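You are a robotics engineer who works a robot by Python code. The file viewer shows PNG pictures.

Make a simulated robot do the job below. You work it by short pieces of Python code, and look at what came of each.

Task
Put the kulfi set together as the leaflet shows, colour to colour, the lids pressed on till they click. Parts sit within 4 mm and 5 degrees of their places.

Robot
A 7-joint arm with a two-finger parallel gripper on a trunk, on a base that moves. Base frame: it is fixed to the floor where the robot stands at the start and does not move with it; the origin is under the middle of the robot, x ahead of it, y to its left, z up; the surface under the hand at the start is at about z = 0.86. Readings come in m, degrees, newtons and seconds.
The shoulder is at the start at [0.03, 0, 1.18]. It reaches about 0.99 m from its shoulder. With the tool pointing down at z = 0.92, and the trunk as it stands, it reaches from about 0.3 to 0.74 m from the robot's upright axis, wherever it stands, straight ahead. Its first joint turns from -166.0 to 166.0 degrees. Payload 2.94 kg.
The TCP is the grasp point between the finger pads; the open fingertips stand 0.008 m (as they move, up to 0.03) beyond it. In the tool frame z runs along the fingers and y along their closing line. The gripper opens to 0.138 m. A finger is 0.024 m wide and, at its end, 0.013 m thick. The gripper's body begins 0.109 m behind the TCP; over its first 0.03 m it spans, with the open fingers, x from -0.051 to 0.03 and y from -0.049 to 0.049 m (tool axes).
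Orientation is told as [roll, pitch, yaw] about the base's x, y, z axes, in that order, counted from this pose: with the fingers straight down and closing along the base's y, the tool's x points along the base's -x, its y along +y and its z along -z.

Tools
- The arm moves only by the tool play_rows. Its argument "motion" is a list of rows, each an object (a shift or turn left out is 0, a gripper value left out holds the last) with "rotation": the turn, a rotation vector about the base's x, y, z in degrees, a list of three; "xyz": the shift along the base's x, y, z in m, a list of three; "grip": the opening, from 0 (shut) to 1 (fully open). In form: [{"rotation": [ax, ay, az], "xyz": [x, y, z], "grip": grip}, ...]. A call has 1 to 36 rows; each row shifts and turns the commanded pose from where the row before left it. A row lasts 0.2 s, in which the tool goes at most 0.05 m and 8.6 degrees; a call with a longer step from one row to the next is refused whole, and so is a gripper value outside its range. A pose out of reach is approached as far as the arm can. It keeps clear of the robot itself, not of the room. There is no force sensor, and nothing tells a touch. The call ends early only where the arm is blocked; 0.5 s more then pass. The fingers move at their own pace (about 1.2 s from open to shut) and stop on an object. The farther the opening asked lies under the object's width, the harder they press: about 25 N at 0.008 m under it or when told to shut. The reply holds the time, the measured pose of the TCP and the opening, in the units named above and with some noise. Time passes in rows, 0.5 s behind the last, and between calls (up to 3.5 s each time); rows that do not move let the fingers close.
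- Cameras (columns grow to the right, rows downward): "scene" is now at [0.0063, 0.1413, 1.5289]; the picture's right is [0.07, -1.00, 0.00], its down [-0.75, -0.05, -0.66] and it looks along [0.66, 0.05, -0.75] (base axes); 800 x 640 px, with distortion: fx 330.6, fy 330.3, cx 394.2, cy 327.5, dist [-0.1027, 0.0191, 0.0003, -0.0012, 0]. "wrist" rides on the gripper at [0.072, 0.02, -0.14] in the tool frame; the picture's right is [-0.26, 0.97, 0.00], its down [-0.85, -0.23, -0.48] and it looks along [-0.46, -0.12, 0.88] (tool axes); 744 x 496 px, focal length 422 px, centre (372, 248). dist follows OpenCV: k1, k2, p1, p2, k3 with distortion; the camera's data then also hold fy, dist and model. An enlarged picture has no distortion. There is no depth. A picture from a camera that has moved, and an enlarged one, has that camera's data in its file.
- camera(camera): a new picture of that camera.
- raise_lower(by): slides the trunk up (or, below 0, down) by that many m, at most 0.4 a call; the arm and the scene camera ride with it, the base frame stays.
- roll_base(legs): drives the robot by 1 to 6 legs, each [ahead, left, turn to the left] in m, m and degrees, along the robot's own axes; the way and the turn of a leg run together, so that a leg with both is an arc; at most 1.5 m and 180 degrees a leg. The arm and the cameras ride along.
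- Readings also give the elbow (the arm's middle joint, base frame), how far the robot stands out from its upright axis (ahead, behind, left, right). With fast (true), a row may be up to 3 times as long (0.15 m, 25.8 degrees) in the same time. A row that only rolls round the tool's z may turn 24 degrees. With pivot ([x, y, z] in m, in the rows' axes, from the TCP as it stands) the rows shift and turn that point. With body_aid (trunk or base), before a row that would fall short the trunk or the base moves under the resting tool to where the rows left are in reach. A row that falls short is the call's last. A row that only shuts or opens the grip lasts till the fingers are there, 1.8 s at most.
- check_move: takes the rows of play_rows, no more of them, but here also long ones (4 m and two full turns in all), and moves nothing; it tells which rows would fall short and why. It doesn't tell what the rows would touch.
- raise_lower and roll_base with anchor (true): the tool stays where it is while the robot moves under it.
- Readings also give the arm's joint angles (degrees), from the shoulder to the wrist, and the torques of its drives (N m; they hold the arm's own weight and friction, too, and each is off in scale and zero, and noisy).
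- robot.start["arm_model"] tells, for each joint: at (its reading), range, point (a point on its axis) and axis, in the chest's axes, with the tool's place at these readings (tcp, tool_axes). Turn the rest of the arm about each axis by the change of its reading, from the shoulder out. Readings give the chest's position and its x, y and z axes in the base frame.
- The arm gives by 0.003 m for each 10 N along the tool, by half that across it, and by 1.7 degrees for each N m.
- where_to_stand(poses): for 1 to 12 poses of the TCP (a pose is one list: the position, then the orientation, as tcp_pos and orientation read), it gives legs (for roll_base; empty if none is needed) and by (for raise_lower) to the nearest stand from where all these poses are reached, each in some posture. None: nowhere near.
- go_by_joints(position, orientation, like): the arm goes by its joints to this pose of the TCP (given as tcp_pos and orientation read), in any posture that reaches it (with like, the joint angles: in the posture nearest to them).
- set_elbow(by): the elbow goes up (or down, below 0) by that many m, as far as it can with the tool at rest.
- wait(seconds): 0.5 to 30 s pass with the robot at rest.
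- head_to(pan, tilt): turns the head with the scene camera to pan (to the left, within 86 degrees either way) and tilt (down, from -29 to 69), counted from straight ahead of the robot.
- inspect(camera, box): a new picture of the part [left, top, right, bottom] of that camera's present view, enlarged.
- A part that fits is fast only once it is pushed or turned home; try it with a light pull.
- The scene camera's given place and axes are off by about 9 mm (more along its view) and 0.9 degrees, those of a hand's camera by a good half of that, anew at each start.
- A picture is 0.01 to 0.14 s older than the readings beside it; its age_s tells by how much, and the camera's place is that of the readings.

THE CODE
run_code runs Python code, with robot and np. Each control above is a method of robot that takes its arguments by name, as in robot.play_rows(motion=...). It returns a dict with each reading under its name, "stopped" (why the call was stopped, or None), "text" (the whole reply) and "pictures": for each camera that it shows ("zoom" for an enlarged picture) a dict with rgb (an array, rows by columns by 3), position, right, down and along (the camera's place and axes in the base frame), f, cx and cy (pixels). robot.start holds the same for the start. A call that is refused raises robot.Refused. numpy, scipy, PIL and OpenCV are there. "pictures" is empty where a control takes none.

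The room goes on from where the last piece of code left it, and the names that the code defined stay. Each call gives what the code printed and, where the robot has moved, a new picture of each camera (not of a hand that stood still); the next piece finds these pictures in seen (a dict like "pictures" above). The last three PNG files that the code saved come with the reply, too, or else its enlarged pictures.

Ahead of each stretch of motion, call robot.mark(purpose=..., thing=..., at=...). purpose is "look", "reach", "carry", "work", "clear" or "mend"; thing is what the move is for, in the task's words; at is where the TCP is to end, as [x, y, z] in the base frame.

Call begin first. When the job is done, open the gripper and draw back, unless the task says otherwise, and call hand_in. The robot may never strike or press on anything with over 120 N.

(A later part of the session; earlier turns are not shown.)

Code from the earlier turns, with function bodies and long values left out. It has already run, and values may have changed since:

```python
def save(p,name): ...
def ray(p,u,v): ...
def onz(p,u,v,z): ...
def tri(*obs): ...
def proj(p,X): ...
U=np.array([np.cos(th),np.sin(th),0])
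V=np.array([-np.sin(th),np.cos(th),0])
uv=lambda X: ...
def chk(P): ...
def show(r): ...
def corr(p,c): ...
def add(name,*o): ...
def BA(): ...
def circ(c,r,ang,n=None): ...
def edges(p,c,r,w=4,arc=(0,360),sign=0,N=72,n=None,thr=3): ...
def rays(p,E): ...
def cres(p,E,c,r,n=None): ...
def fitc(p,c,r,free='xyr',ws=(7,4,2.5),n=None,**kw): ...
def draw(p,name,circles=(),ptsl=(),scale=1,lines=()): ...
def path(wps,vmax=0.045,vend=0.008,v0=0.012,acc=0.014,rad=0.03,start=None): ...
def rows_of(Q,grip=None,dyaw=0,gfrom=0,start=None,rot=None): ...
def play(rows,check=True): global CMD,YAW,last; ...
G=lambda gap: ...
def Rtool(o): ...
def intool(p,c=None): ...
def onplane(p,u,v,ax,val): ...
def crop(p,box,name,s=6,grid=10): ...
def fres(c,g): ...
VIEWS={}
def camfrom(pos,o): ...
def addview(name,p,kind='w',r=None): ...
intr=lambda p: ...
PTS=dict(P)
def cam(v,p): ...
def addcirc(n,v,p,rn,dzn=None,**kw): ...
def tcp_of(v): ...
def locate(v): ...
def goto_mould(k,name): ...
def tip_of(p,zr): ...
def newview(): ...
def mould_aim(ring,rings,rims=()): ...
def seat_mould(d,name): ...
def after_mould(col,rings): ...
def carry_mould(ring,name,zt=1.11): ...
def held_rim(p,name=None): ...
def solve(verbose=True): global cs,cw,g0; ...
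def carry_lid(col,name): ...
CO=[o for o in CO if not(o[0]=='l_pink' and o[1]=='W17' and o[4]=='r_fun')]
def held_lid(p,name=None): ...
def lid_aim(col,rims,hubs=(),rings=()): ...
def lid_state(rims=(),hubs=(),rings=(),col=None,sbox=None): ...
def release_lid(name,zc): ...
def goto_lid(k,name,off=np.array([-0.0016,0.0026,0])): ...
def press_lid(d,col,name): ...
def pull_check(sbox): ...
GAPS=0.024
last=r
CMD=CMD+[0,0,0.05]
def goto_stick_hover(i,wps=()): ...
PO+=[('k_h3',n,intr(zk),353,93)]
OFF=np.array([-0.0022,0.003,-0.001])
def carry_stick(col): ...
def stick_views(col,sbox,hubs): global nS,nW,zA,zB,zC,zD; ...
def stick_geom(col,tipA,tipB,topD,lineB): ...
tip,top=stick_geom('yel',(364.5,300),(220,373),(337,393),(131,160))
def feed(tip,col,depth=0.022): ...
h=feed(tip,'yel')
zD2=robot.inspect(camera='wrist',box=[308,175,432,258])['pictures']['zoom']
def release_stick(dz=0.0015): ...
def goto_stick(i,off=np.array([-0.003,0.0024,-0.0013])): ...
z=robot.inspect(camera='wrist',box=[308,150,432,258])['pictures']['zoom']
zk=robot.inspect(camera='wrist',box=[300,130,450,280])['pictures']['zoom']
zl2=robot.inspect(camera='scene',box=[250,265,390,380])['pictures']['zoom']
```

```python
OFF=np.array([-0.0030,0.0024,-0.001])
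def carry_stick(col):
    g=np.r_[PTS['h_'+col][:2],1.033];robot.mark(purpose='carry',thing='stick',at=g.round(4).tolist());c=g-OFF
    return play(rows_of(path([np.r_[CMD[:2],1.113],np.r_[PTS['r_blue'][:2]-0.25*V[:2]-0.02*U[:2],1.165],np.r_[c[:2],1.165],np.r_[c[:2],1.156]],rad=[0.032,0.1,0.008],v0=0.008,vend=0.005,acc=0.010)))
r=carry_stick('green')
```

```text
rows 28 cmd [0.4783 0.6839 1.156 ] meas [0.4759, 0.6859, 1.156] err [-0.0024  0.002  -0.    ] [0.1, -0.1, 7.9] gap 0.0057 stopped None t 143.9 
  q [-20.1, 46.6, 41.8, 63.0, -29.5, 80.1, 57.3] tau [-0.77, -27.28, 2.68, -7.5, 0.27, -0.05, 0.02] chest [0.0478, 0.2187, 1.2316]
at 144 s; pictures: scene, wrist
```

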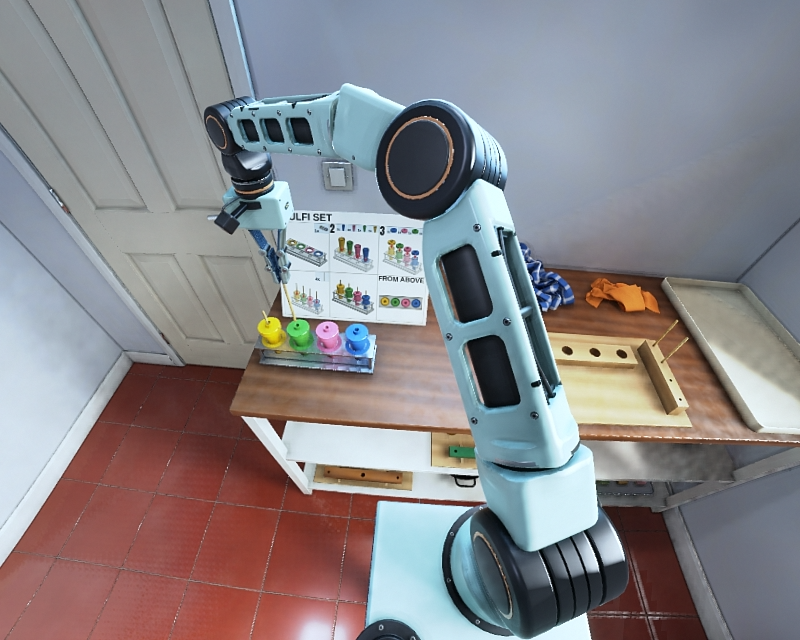

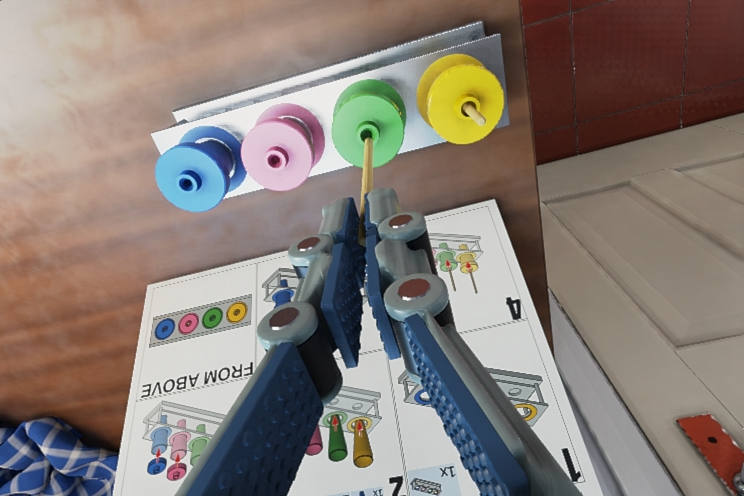

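```python
t,R=stick_views('green',[250,275,385,360],['h_green','h_pink','h_blue'])
```

```text
h_pink W39 [0.4843 0.6148 0.9855 0.008 ] e 0.00001 72
  h_blue W39 [0.4935 0.5432 0.9853 0.008 ] e 0.00001 72
located W39 [0.4756 0.6867 1.1553] t-CMD [-0.0027  0.0029 -0.0007] axis [ 0.0015  0.0019 -1.    ] rms 0.15
  h_green W39 [0.4752 0.6862 0.9854 0.008 ] e 0.00001 72
  h_green S39 [0.4751 0.6861 0.9854 0.0054] e 0.00006 63
  h_pink S39 [0.4846 0.6151 0.9855 0.0054] e 0.00004 61
  h_blue S39 [0.4939 0.5435 0.9853 0.0055] e 0.00005 64
located W39 [0.4757 0.6868 1.1554] t-CMD [-0.0026  0.0029 -0.0006] axis [ 0.0015  0.002  -1.    ] rms 0.16
located S39 [0.1373 0.3827 1.4603] t-CMD [-0.341  -0.3012  0.3043] axis [ 0.9165  0.1981 -0.3474] rms 0.18
at 144 s; pictures: a.png, b.png, c.png
```

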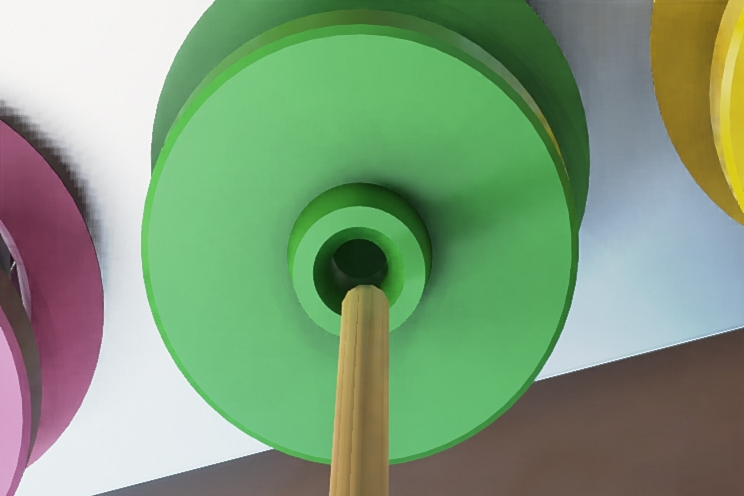

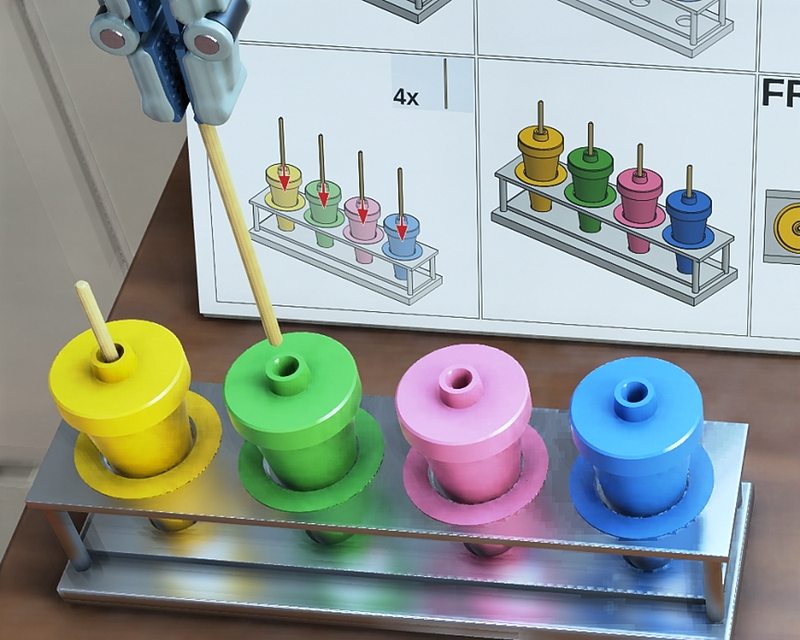

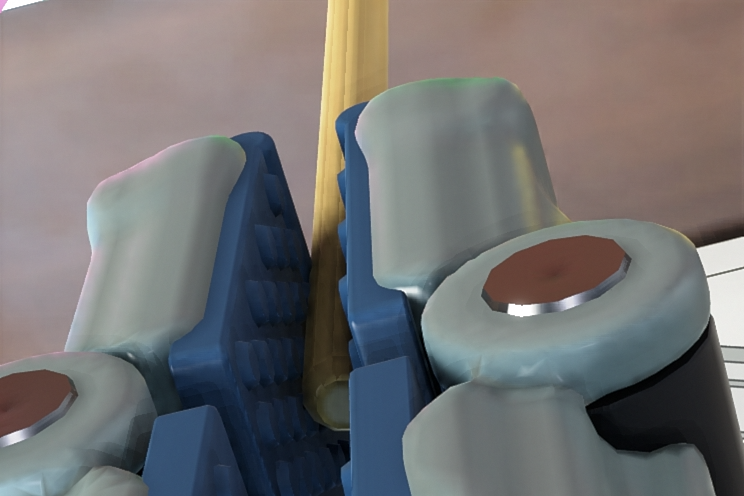

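```python
tip,top=stick_geom('green',(365.5,308),(274.3,339),(340,404),(207,126))
def insert(tip,top,col):
    d=PTS['h_'+col]-tip
    if np.hypot(*d[:2])>0.004 or not 0.008<-d[2]<0.03: print('odd',d);return False
    c0=CMD.copy();e0=last['tcp_pos'][2]-CMD[2]
    h=feed(tip,col,depth=0.018)
    e=last['tcp_pos'][2]-CMD[2]
    if last['stopped'] or e>0.002: print('resists',e);return False
    lean=(top-tip)[:2]/0.146
    tgt=np.r_[CMD[:2]-lean*0.09*0.7,c0[2]-(tip[2]-0.0015-0.8772)]
    play(rows_of(path([tgt],vmax=0.02,v0=0.01,vend=0.002,acc=0.004)))
    save(robot.inspect(camera='wrist',box=[308,150,432,258])['pictures']['zoom'],'a.png');return True
ok=insert(tip,top,'green')
```

```text
tip [0.4754 0.6872 1.0017] [0.0, 0.0] in tool [0.0005 0.0002 0.1537] tip-hub [0.0001 0.0009 0.0163]
top in tool (y=0) [0.0007 0.     0.005 ] (z=.0074) [-0.0006 -0.0004  0.0074]
len 0.1462841955932507 lean deg (x,y) [ 0.336  -0.2746]
scene check [[204.9925 121.4555]
 [200.0602 105.9479]
 [195.0458  90.1824]] (207, 126)
rows 6 cmd [0.4782 0.683  1.1232] meas [0.4751, 0.6856, 1.1232] err [-0.0031  0.0026 -0.    ] [0.1, -0.1, 7.9] gap 0.0057 stopped None t 145.3 
  q [-19.8, 47.7, 40.7, 66.7, -30.0, 75.5, 58.1] tau [-0.52, -27.39, 2.63, -7.21, 0.14, -0.04, 0.09] chest [0.0478, 0.2189, 1.2316]
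rows 8 cmd [0.4778 0.6833 1.033 ] meas [0.4752, 0.6879, 1.034] err [-0.0026  0.0046  0.001 ] [0.1, -0.1, 8.0] gap 0.0057 stopped None t 147.2 
  q [-19.7, 53.4, 39.1, 72.0, -33.8, 65.8, 60.9] tau [-1.12, -25.05, 2.15, -6.36, 0.1, -0.07, 0.09] chest [0.0476, 0.2186, 1.2313]
at 147 s; pictures: scene, wrist, a.png
```

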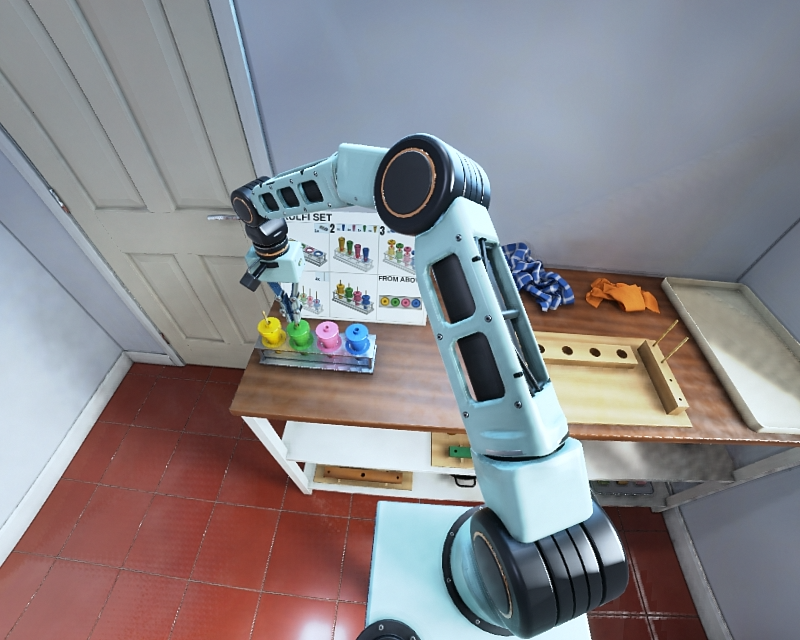

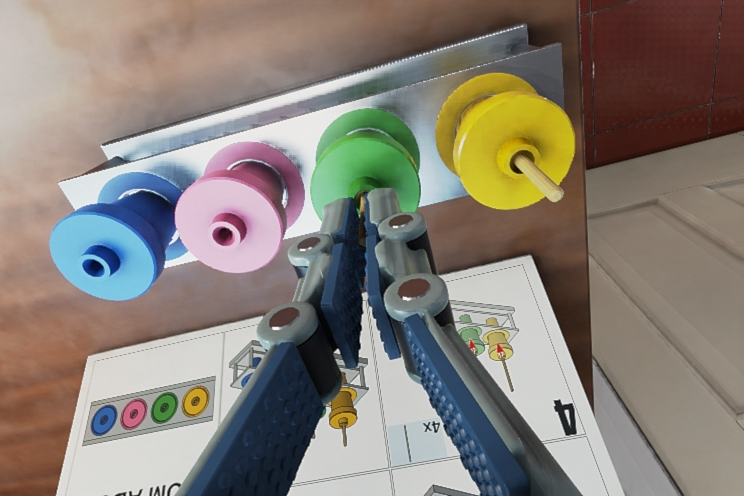

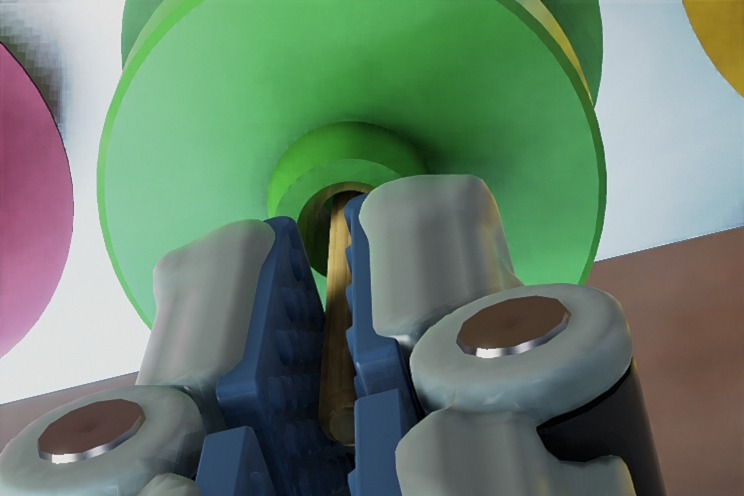

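```python
release_stick(0.001)
r=play(rows_of(path([np.r_[CMD[:2],1.082]],v0=0.012,vend=0.012,vmax=0.025)))
n,p=newview();addcirc('h_pink',n,p,'r_hub',ws=(3,2,1.5));addcirc('h_blue',n,p,'r_hub',ws=(3,2,1.5)) if False else None
del VIEWS[n];CO[:]=[o for o in CO if o[1]!=n]
t_before=np.array(r['tcp_pos']);ch_before=np.array(r['chest position'])
robot.mark(purpose='reach',thing='stick',at=[0.6205,-0.2463,1.0254])
r=robot.roll_base(legs=[[0,-0.125,0]]);show(r);last=r
print(np.array(r['tcp_pos'])-t_before,np.array(r['chest position'])-ch_before)
```

```text
rows 2 cmd [0.4778 0.6833 1.034 ] meas [0.4752, 0.6878, 1.0339] err [-0.0026  0.0045 -0.0001] [0.1, -0.1, 7.9] gap 0.024 stopped None t 147.9 
  q [-19.7, 53.3, 39.0, 72.1, -33.7, 65.8, 60.9] tau [-0.59, -28.19, 2.88, -7.09, 0.13, 0.09, 0.08] chest [0.0477, 0.2187, 1.2312]
rows 3 cmd [0.4778 0.6833 1.082 ] meas [0.4759, 0.6858, 1.0821] err [-0.0019  0.0025  0.0001] [0.1, -0.1, 7.8] gap 0.024 stopped None t 148.9 
  q [-19.6, 49.9, 40.0, 69.8, -31.4, 70.8, 59.4] tau [-1.28, -26.46, 2.18, -7.09, 0.18, 0.16, 0.04] chest [0.0476, 0.2188, 1.2313]
  h_pink W40 [0.487  0.6137 0.9855 0.0076] e 0.00012 62
{'stopped': None, 'clock': 150.9, 'tcp_pos': [0.4913, 0.5613, 1.0817], 'orientation': [0.0, -0.1, 7.8], 'finger_gap': 0.024, 'joint angles': [-19.6, 49.9, 40.0, 69.8, -31.4, 70.7, 59.4], 'joint torques': [-0.78, -27.25, 2.6, -7.43, 0.13, 0.03, 0.05], 'robot x, y, heading': [0.0656, 0.0981, 8.1], 'chest position': [0.0647, 0.0938, 1.2294]}
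[ 0.0154 -0.1245 -0.0004] [ 0.0171 -0.125  -0.0019]
at 151 s; pictures: scene, wrist
```

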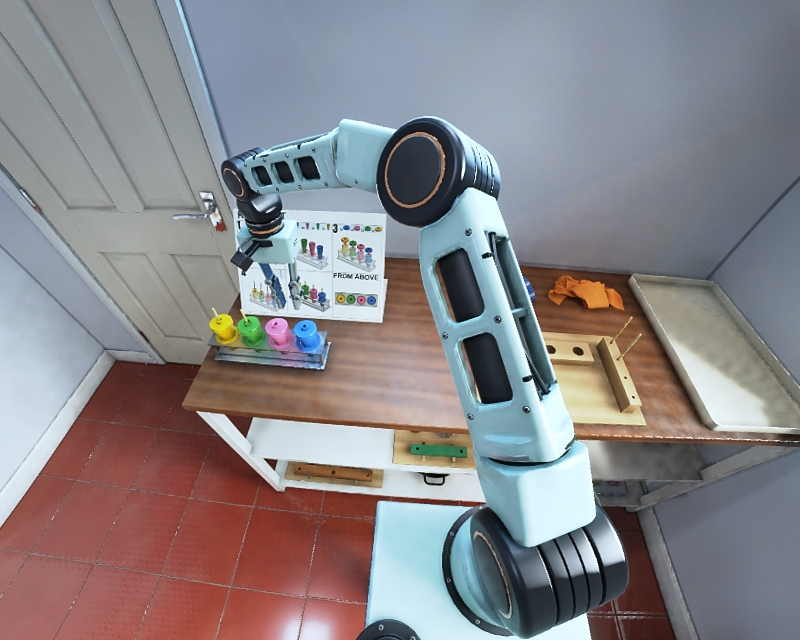

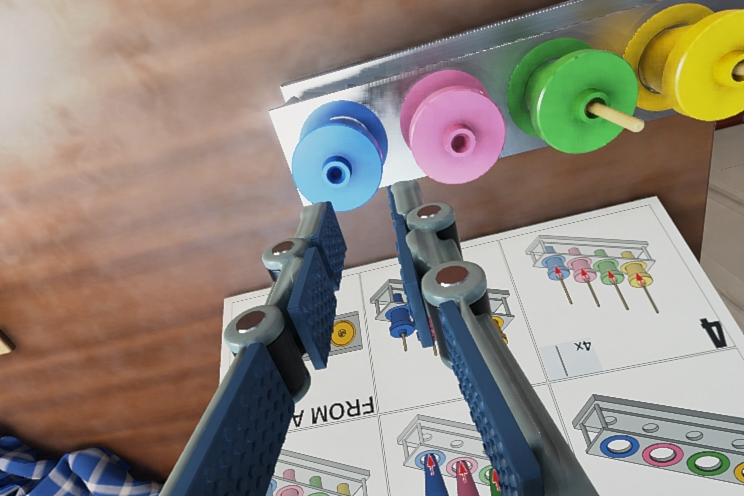

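```python
n,p=newview()
zh=robot.inspect(camera='wrist',box=[280,80,520,225])['pictures']['zoom']
for k in('h_blue','h_pink'):addcirc(k,n,zh,'r_hub',ws=(8,4,2));addcirc(k,n,zh,'r_fun',ws=(5,3,2),sign=1)
addcirc('r_blue',n,zh,'r_ring',arc=(130,250),ws=(5,2.5))
t,R=locate(n)
CMD=t-np.array([-0.0026,0.0028,-0.0005]);print(CMD)
r=goto_stick(1,off=np.array([-0.0026,0.0026,-0.0012]))
zk=robot.inspect(camera='wrist',box=[300,130,450,280])['pictures']['zoom'];save(zk,'a.png')
```

```text
h_blue W41 [0.4928 0.5431 0.9853 0.008 ] e 0.00001 72
  h_blue W41 [0.4935 0.543  0.9853 0.0051] e 0.00014 72
  h_pink W41 [0.4837 0.6145 0.9855 0.008 ] e 0.00002 67
  h_pink W41 [0.4844 0.6142 0.9855 0.0049] e 0.00012 70
  r_blue W41 [0.4924 0.5438 0.9267 0.0308] e 0.00003 70
located W41 [0.4922 0.5622 1.082 ] t-CMD [ 0.0144 -0.121  -0.    ] axis [ 0.0022  0.0007 -1.    ] rms 2.92
[0.4948 0.5594 1.0825]
rows 24 cmd [ 0.6231 -0.249   1.0266] meas [0.6202, -0.2474, 1.0263] err [-0.0029  0.0016 -0.0003] [0.0, -0.1, 7.9] gap 0.0058 stopped None t 156.5 
  q [59.2, 55.6, 34.1, 66.2, -30.2, 66.6, -25.1] tau [-0.85, -28.99, 2.42, -7.38, 0.14, 0.13, 0.04] chest [0.0647, 0.0936, 1.2298]
at 157 s; pictures: scene, wrist, a.png
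```

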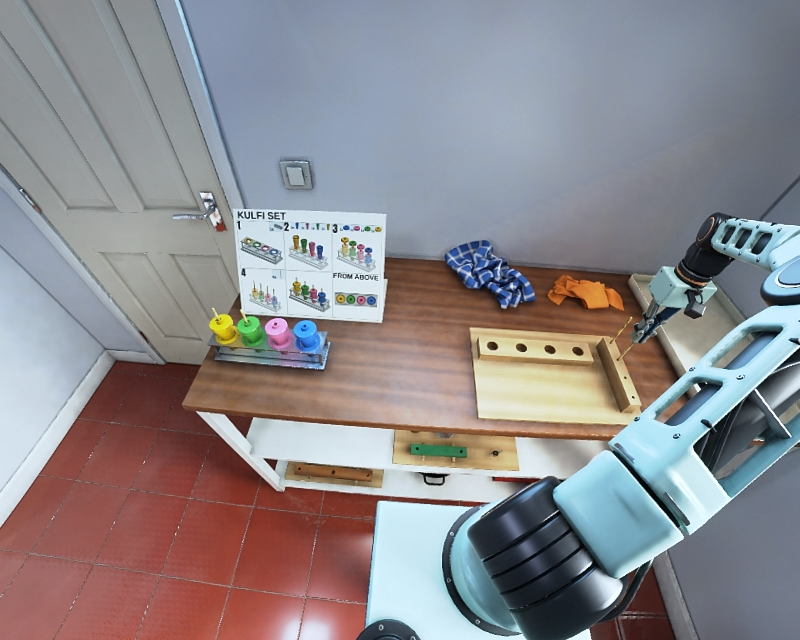

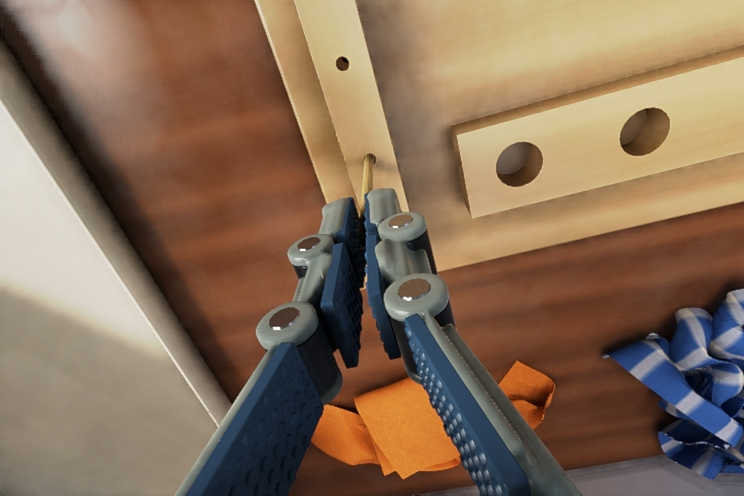

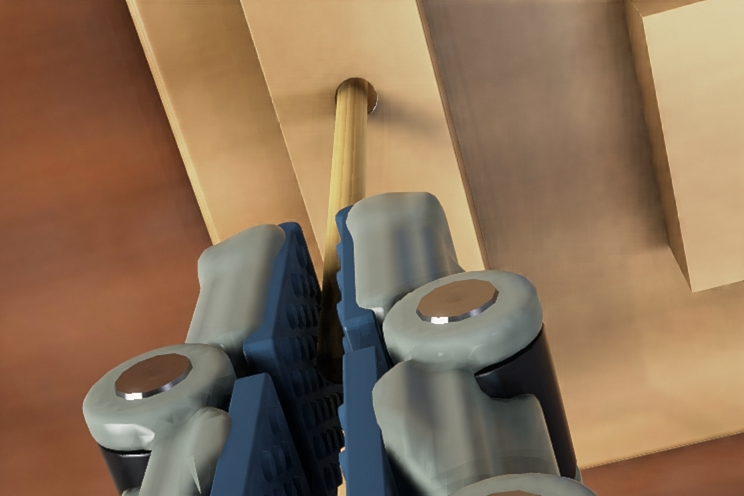

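```python
CO[:]=[o for o in CO if not(o[1]=='W41' and o[4]=='r_fun')]
OFF=np.array([-0.0028,0.0028,-0.0007])
r=carry_stick('pink')
```

```text
rows 26 cmd [0.4876 0.6124 1.156 ] meas [0.4829, 0.6146, 1.156] err [-0.0047  0.0022  0.    ] [0.1, -0.1, 7.9] gap 0.0058 stopped None t 162.3 
  q [-28.7, 53.8, 41.2, 48.4, -32.2, 86.3, 58.4] tau [-0.9, -28.61, 1.88, -7.75, 0.09, 0.14, 0.07] chest [0.0647, 0.0937, 1.2293]
at 162 s; pictures: scene, wrist
```

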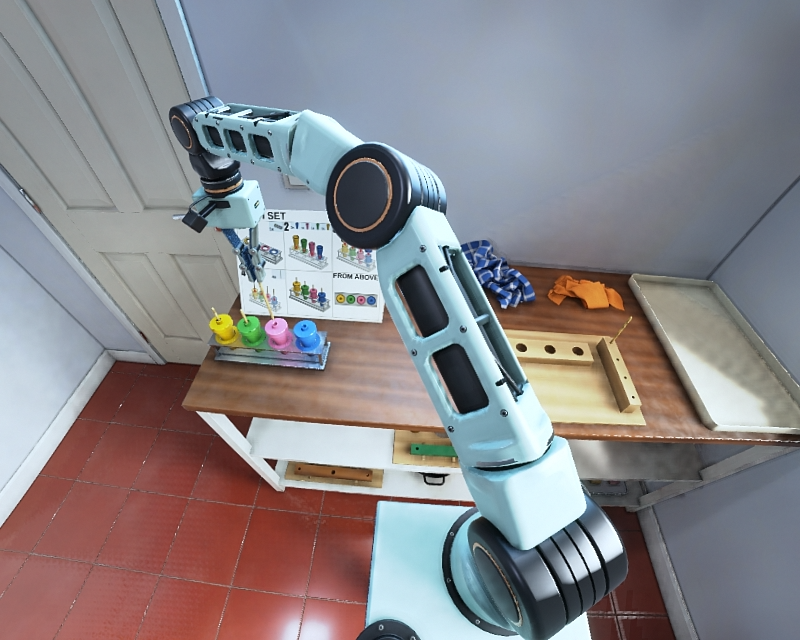

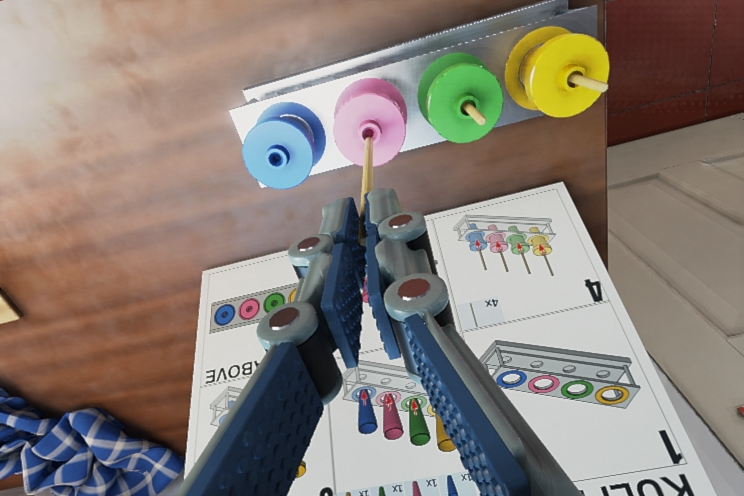

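```python
t,R=stick_views('pink',[200,270,335,360],['h_pink','h_blue'])
```

```text
h_blue W42 [0.4932 0.5439 0.9853 0.0073] e 0.00009 23
located W42 [0.4836 0.6158 1.1561] t-CMD [-0.004   0.0034  0.0002] axis [ 0.0004  0.0023 -1.    ] rms 2.41
  h_pink W42 [0.4845 0.6155 0.9855 0.0077] e 0.00010 33
  h_pink S42 [0.4846 0.615  0.9855 0.0054] e 0.00009 56
  h_blue S42 [0.4938 0.5436 0.9853 0.0054] e 0.00007 64
located W42 [0.4837 0.6155 1.1558] t-CMD [-0.0039  0.0032 -0.0002] axis [ 0.0003  0.0023 -1.    ] rms 2.17
located S42 [0.1549 0.2576 1.4599] t-CMD [-0.3327 -0.3547  0.3039] axis [ 0.9165  0.198  -0.3475] rms 0.23
at 162 s; pictures: a.png, b.png, c.png
```

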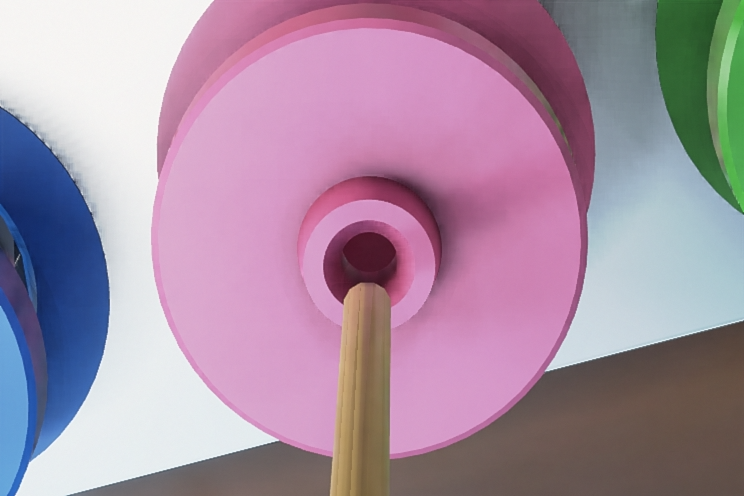

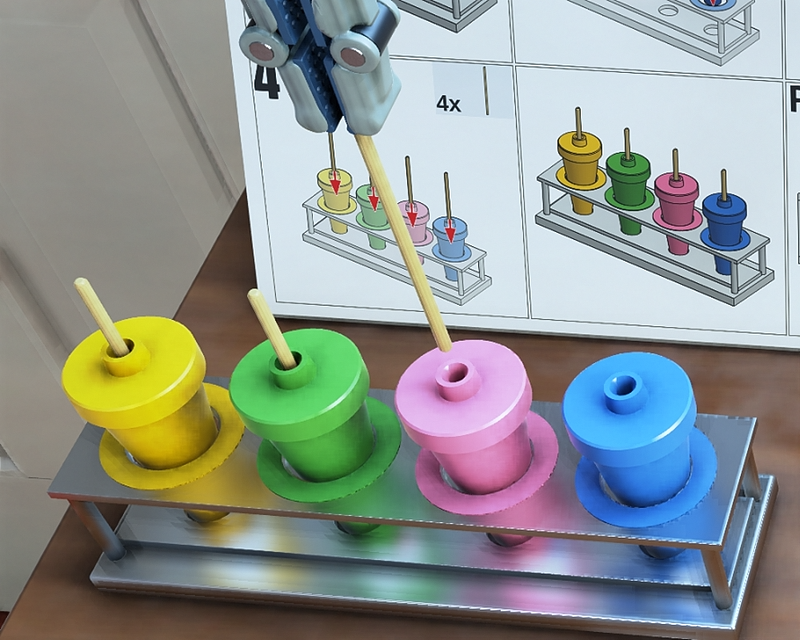

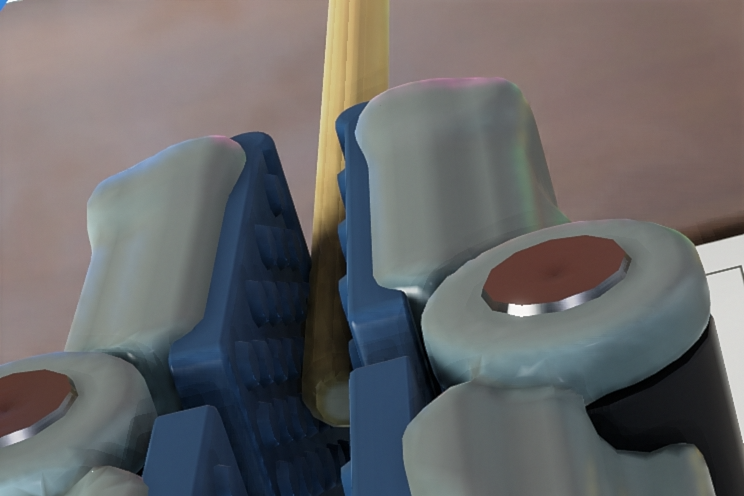

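```python
CO[:]=[o for o in CO if o[1]!=nW]
def relocate(col,centreA,extra=()):
    CO[:]=[o for o in CO if o[1]!=nW]
    PO.append(('h_'+col,nW,intr(zA),*centreA));locate(nW);PO.pop()
    addcirc('h_'+col,nW,zA,'r_fun',ws=(4,3,2),arc=(50,320),sign=1)
    p=seen['wrist']
    for k in extra:
        u_,v_=proj(cam(nW,p),PTS[k])[0];b=[int(np.clip(u_-60,0,620)),int(max(v_-40,0))];z=robot.inspect(camera='wrist',box=b+[b[0]+124,b[1]+83])['pictures']['zoom']
        addcirc(k,nW,z,'r_fun',ws=(6,4,2.5),sign=1)
    locate(nW);draw(cam(nW,zA),'a.png',[np.r_[PTS['h_'+col],0.0055],np.r_[PTS['h_'+col],0.008]],[],2)
relocate('pink',(370,266),['h_blue'])
tip,top=stick_geom('pink',(367.3,305),(443.6,345),(339,400),(363,136))
```

```text
located W42 [0.4853 0.6146 1.1566] t-CMD [-0.0023  0.0023  0.0006] axis [ 0.0018  0.001  -1.    ] rms 1.32
  h_pink W42 [0.4846 0.6152 0.9855 0.0055] e 0.00003 66
  h_blue W42 [0.4938 0.5436 0.9853 0.0056] e 0.00001 72
located W42 [0.4856 0.6146 1.1565] t-CMD [-0.002   0.0022  0.0005] axis [ 0.0018  0.0012 -1.    ] rms 0.67
tip [0.4851 0.6151 1.0025] [0.0, 0.0] in tool [0.0007 0.0005 0.154 ] tip-hub [ 0.0003 -0.0001  0.0169]
top in tool (y=0) [0.0009 0.     0.0051] (z=.0074) [-0.0003 -0.0004  0.0074]
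len 0.14661764262297908 lean deg (x,y) [ 0.3062 -0.3372]
scene check [[359.7025 132.3435]
 [353.7234 117.1834]
 [347.6446 101.7706]] (363, 136)
at 162 s; pictures: a.png
```

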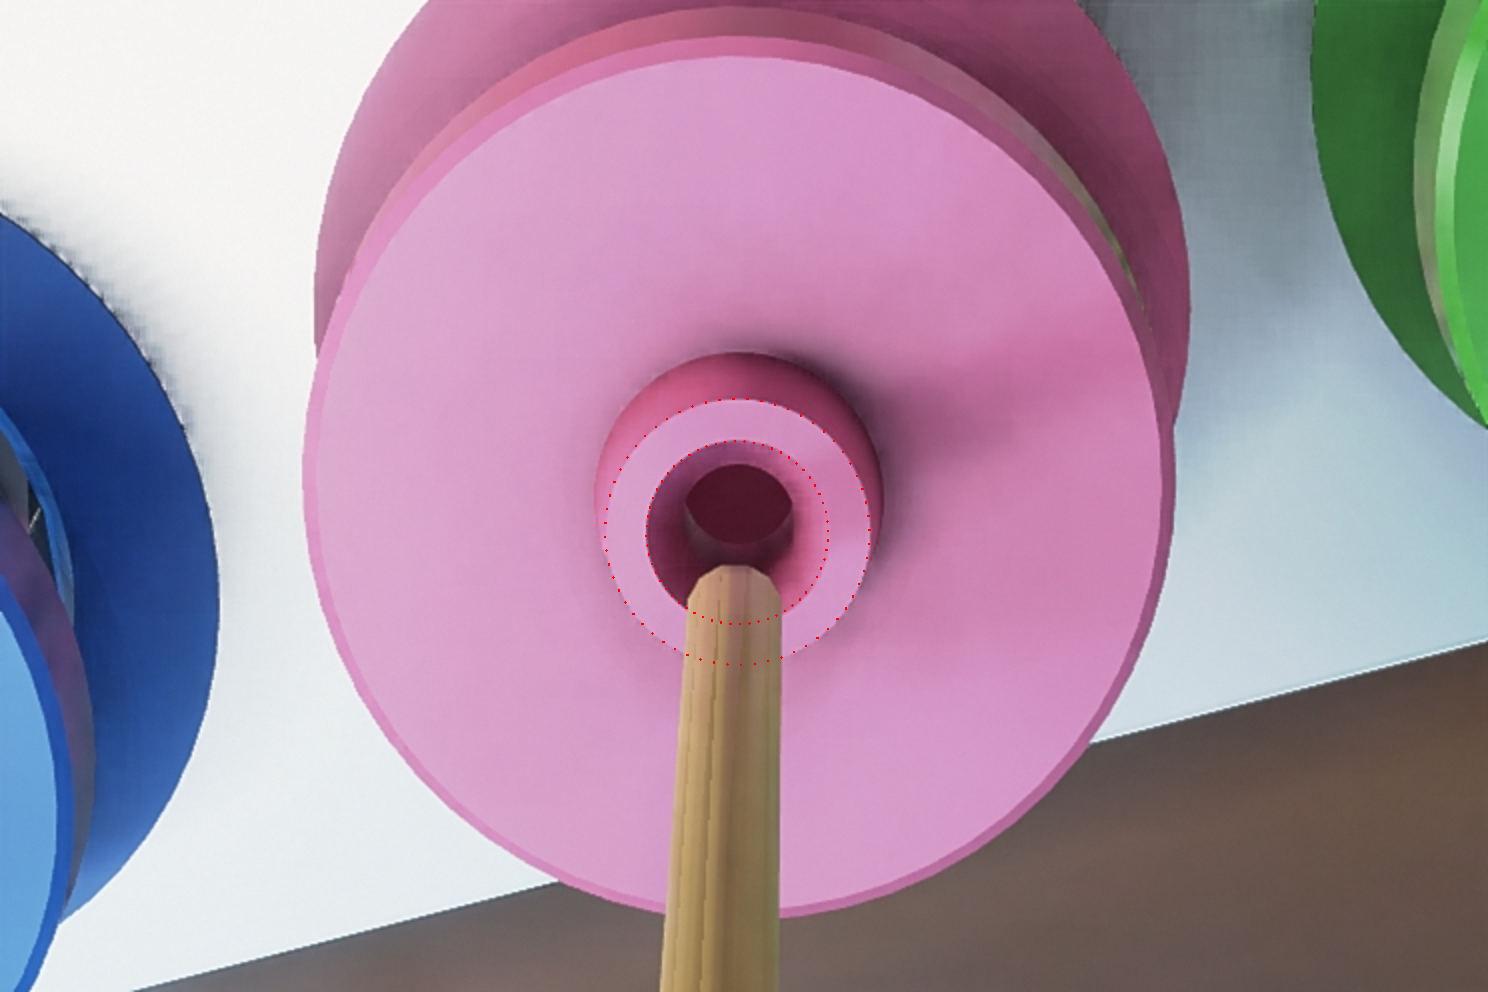

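```python
ok=insert(tip,top,'pink')
```

```text
rows 6 cmd [0.4873 0.6124 1.1226] meas [0.4858, 0.6133, 1.1223] err [-0.0015  0.0009 -0.0003] [0.0, -0.1, 7.8] gap 0.0058 stopped None t 164.0 
  q [-27.0, 55.2, 42.6, 52.8, -34.2, 82.1, 60.1] tau [-0.29, -29.65, 2.62, -7.04, 0.25, 0.0, 0.05] chest [0.0647, 0.0936, 1.2294]
rows 8 cmd [0.487  0.6128 1.0322] meas [0.4845, 0.6146, 1.0333] err [-0.0025  0.0018  0.0011] [0.1, -0.1, 7.9] gap 0.0058 stopped None t 165.7 
  q [-26.7, 59.6, 39.5, 59.3, -35.3, 71.6, 62.0] tau [-1.21, -26.59, 2.21, -5.64, 0.04, -0.14, 0.13] chest [0.0659, 0.0941, 1.2291]
at 166 s; pictures: scene, wrist, a.png
```

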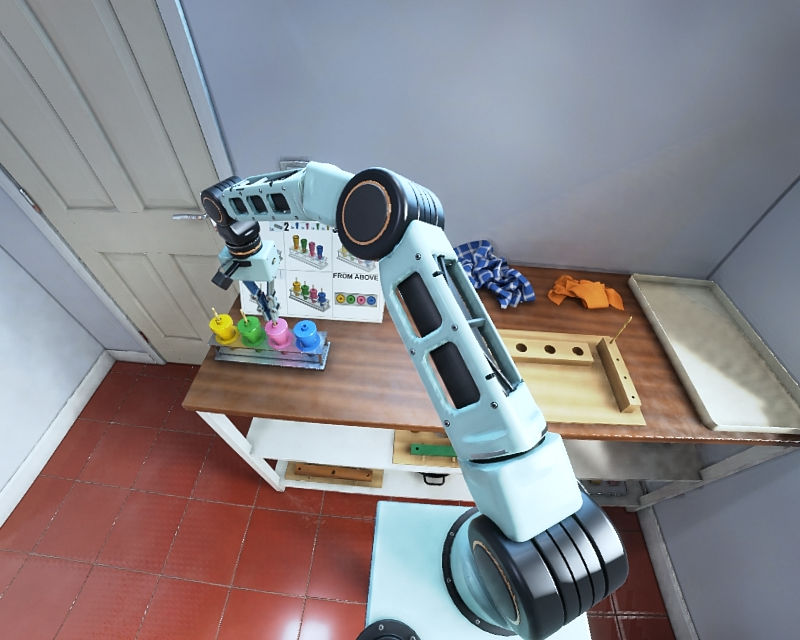

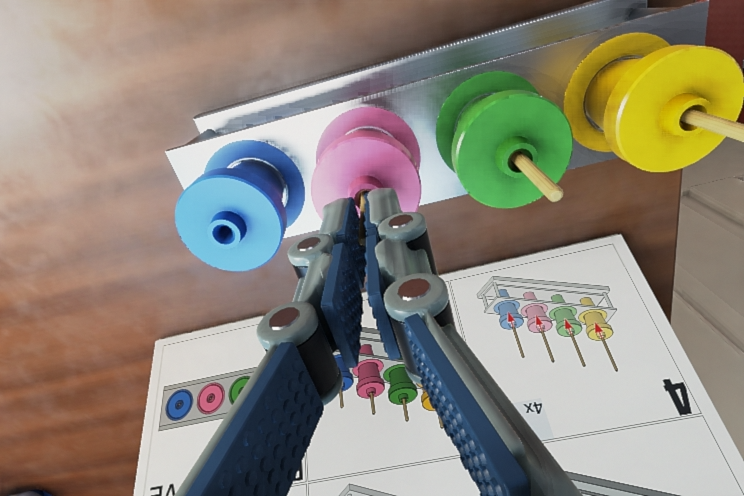

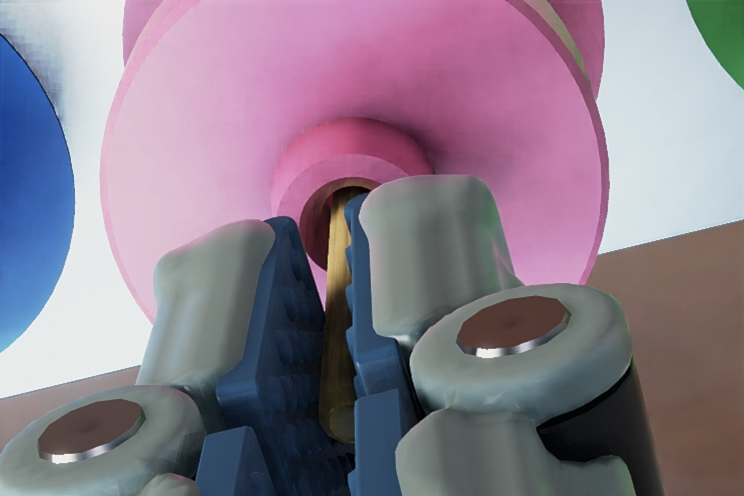

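```python
release_stick(0.0015)
r=goto_stick(0,off=np.array([-0.0025,0.002,-0.0008]))
zk=robot.inspect(camera='wrist',box=[300,130,450,280])['pictures']['zoom'];save(zk,'a.png')
```

```text
rows 2 cmd [0.487  0.6128 1.0337] meas [0.4855, 0.6156, 1.0329] err [-0.0015  0.0028 -0.0008] [0.1, -0.1, 7.9] gap 0.0243 stopped None t 166.6 
  q [-26.7, 59.5, 39.4, 59.5, -35.3, 71.4, 62.1] tau [-0.83, -30.3, 2.79, -6.77, 0.18, 0.06, 0.09] chest [0.0662, 0.0946, 1.229]
rows 27 cmd [ 0.6775 -0.2404  1.0262] meas [0.6744, -0.2396, 1.0266] err [-0.0031  0.0008  0.0004] [0.1, -0.1, 7.9] gap 0.0057 stopped None t 172.9 
  q [52.6, 63.9, 36.5, 49.4, -33.4, 74.8, -24.7] tau [-0.85, -31.47, 2.35, -7.14, 0.14, 0.07, 0.11] chest [0.0649, 0.0953, 1.2297]
at 173 s; pictures: scene, wrist, a.png
```

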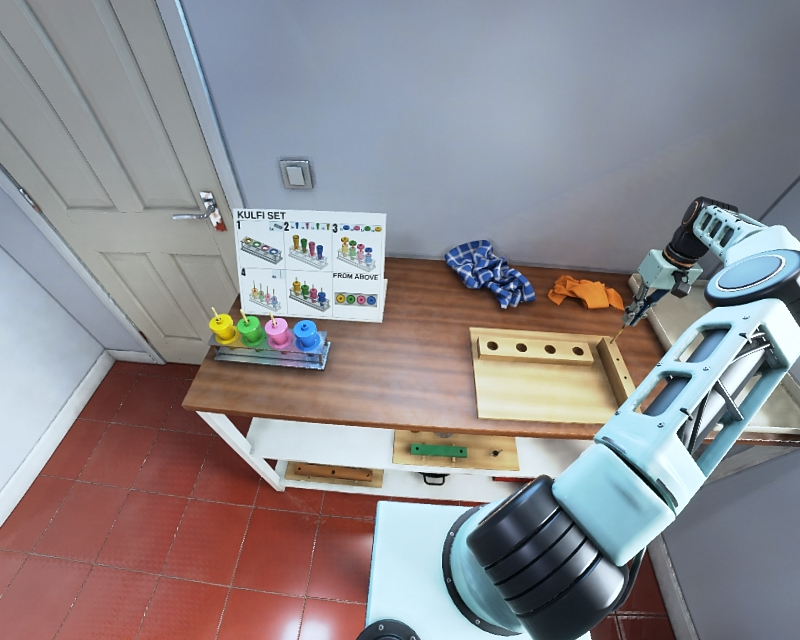

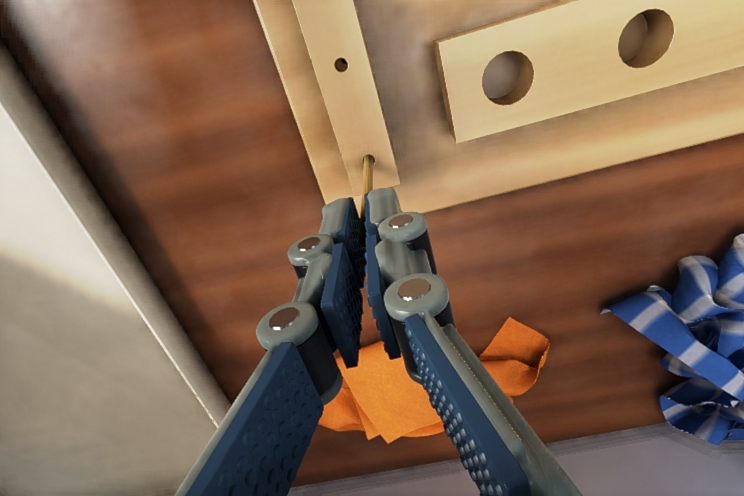

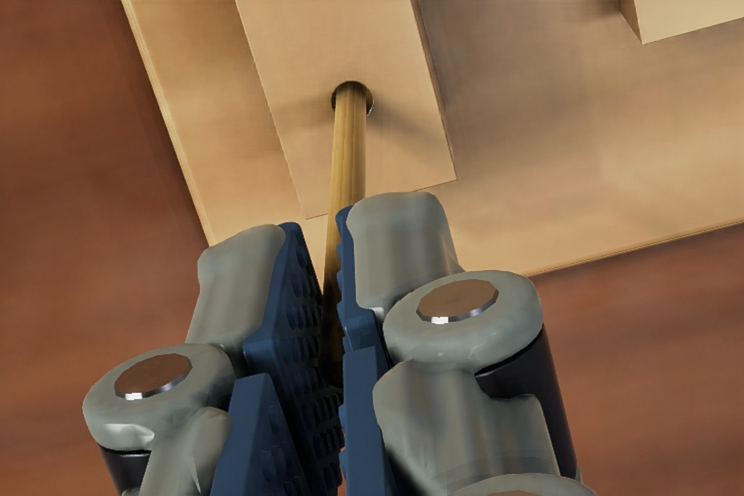

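```python
OFF=np.array([-0.0022,0.0024,-0.0003])
r=carry_stick('blue')
```

```text
rows 24 cmd [0.4962 0.5411 1.156 ] meas [0.4925, 0.5436, 1.1562] err [-0.0037  0.0025  0.0002] [0.1, -0.2, 7.9] gap 0.0057 stopped None t 178.1 
  q [-15.0, 45.7, 47.3, 67.5, -32.4, 79.5, 58.8] tau [-0.64, -25.02, 3.02, -7.73, 0.19, -0.05, 0.02] chest [0.0649, 0.0952, 1.2295]
at 178 s; pictures: scene, wrist
```

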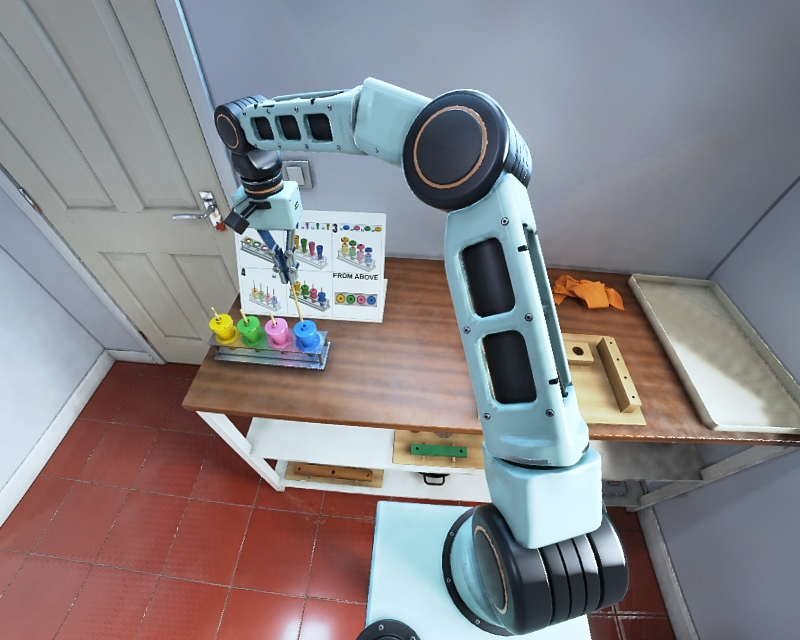

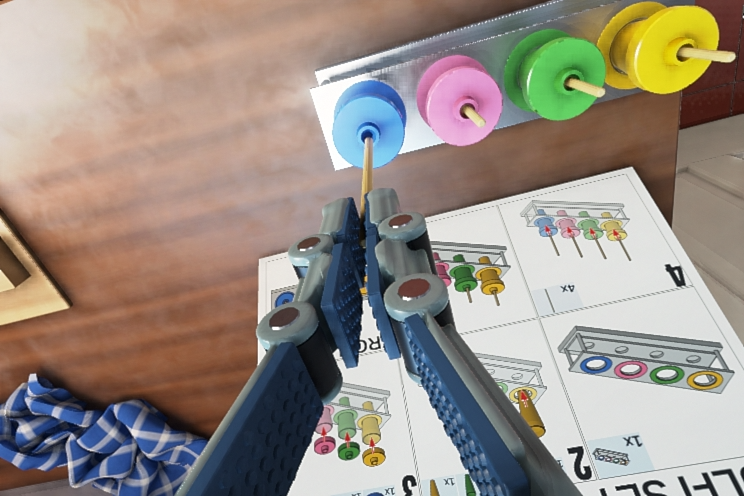

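```python
nW,p=newview();nS='S'+nW[1:];addview(nS,seen['scene'],'s')
zA=robot.inspect(camera='wrist',box=[308,90,432,173])['pictures']['zoom']
zD=robot.inspect(camera='wrist',box=[308,175,432,258])['pictures']['zoom']
zB=robot.inspect(camera='scene',box=[205,270,340,365])['pictures']['zoom']
addcirc('h_blue',nS,zB,'r_fun',ws=(8,4,2),sign=1)
for k in('r_blue','r_pink','r_green','r_yel'):addcirc(k,nS,zB,'r_ring',ws=(6,3,2),arc=(140,280))
locate(nS);save(zA,'a.png');save(zB,'b.png');save(zD,'c.png')
```

```text
h_blue S43 [0.4938 0.5435 0.9853 0.0054] e 0.00011 62
  r_blue S43 [0.4937 0.5447 0.9267 0.0311] e 0.00006 62
  r_pink S43 [0.4843 0.6159 0.9269 0.0311] e 0.00006 56
  r_green S43 [0.4757 0.6877 0.9268 0.0318] e 0.00025 72
  r_yel S43 [0.4654 0.7585 0.9271 0.0309] e 0.00008 68
located S43 [0.155  0.258  1.4592] t-CMD [-0.3412 -0.2832  0.3032] axis [ 0.9165  0.1977 -0.3476] rms 0.42
at 178 s; pictures: a.png, b.png, c.png
```

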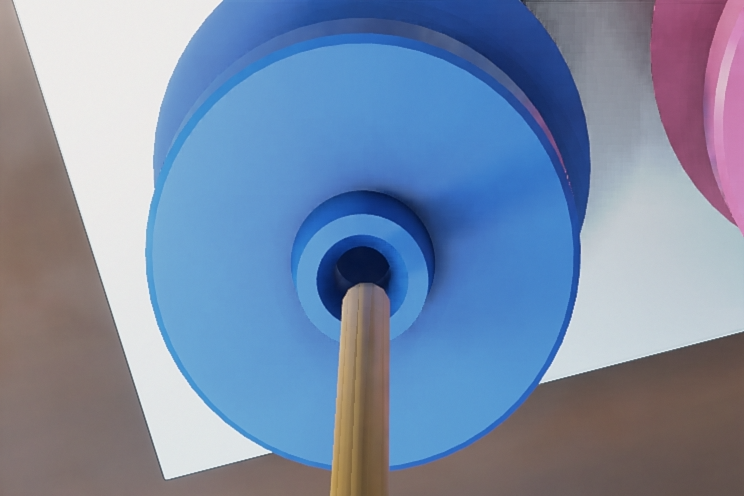

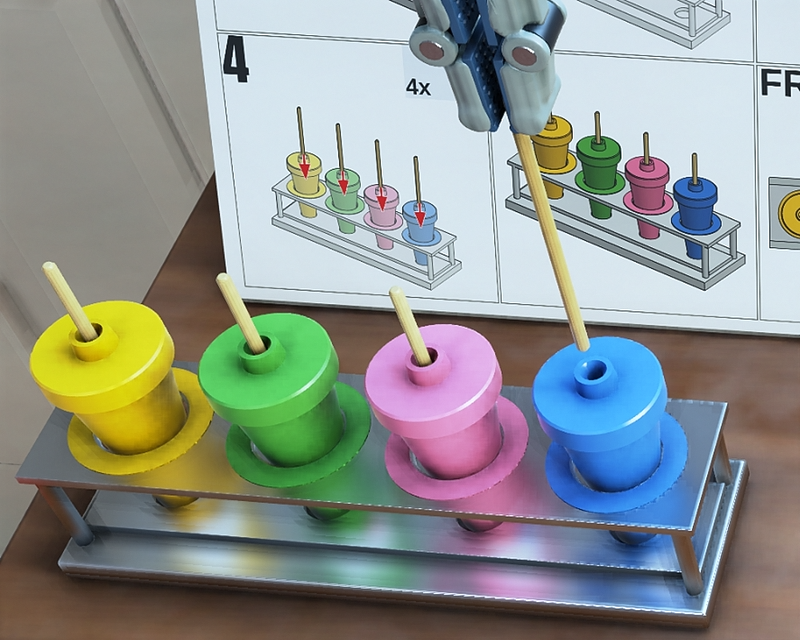

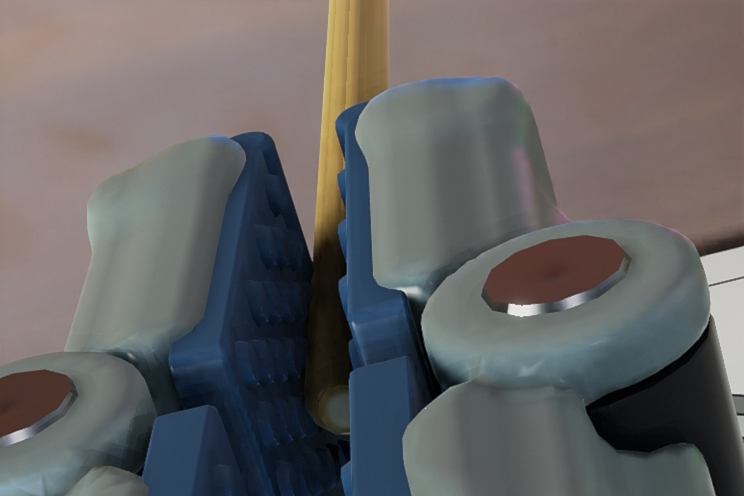

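```python
relocate('blue',(363,281))
addcirc('r_blue',nW,zA,'r_ring',arc=(110,265),ws=(5,2.5));locate(nW)
tip,top=stick_geom('blue',(366,305.5),(582.3,345),(341,408),(521,136))
ok=insert(tip,top,'blue')
```

```text
located W43 [0.4931 0.5437 1.1564] t-CMD [-0.0031  0.0026  0.0004] axis [ 0.0019  0.0021 -1.    ] rms 0.13
  h_blue W43 [0.494  0.5435 0.9853 0.0056] e 0.00001 72
located W43 [0.4932 0.5438 1.1563] t-CMD [-0.003   0.0026  0.0003] axis [ 0.002   0.0022 -1.    ] rms 0.18
  r_blue W43 [0.4937 0.5445 0.9267 0.0309] e 0.00002 33
located W43 [0.4931 0.5439 1.1566] t-CMD [-0.0031  0.0028  0.0006] axis [ 0.0015  0.0012 -1.    ] rms 0.30
tip [0.4929 0.5442 1.0018] [0.0001, 0.0001] in tool [0.0004 0.0002 0.1548] tip-hub [-0.0011  0.0007  0.0165]
top in tool (y=0) [0.0004 0.     0.0049] (z=.0074) [-0.0008 -0.0004  0.0074]
len 0.14735859515553024 lean deg (x,y) [ 0.4416 -0.2277]
scene check [[519.2546 130.5349]
 [514.768  115.2204]
 [510.2059  99.6481]] (521, 136)
rows 6 cmd [0.4973 0.5405 1.123 ] meas [0.4952, 0.5417, 1.1227] err [-0.0021  0.0012 -0.0003] [0.1, -0.1, 7.8] gap 0.0057 stopped None t 179.6 
  q [-14.7, 47.1, 46.0, 70.6, -33.1, 75.1, 59.5] tau [-0.68, -26.89, 3.09, -7.22, 0.13, -0.02, 0.1] chest [0.065, 0.0953, 1.2295]
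rows 8 cmd [0.4968 0.5407 1.0328] meas [0.4945, 0.5422, 1.034] err [-0.0023  0.0015  0.0012] [0.1, -0.1, 7.9] gap 0.0057 stopped None t 181.5 
  q [-15.2, 52.6, 43.1, 76.2, -36.7, 65.1, 62.3] tau [-0.76, -26.19, 2.87, -5.8, 0.04, 0.0, 0.11] chest [0.0648, 0.0951, 1.2298]
at 181 s; pictures: scene, wrist, a.png
```

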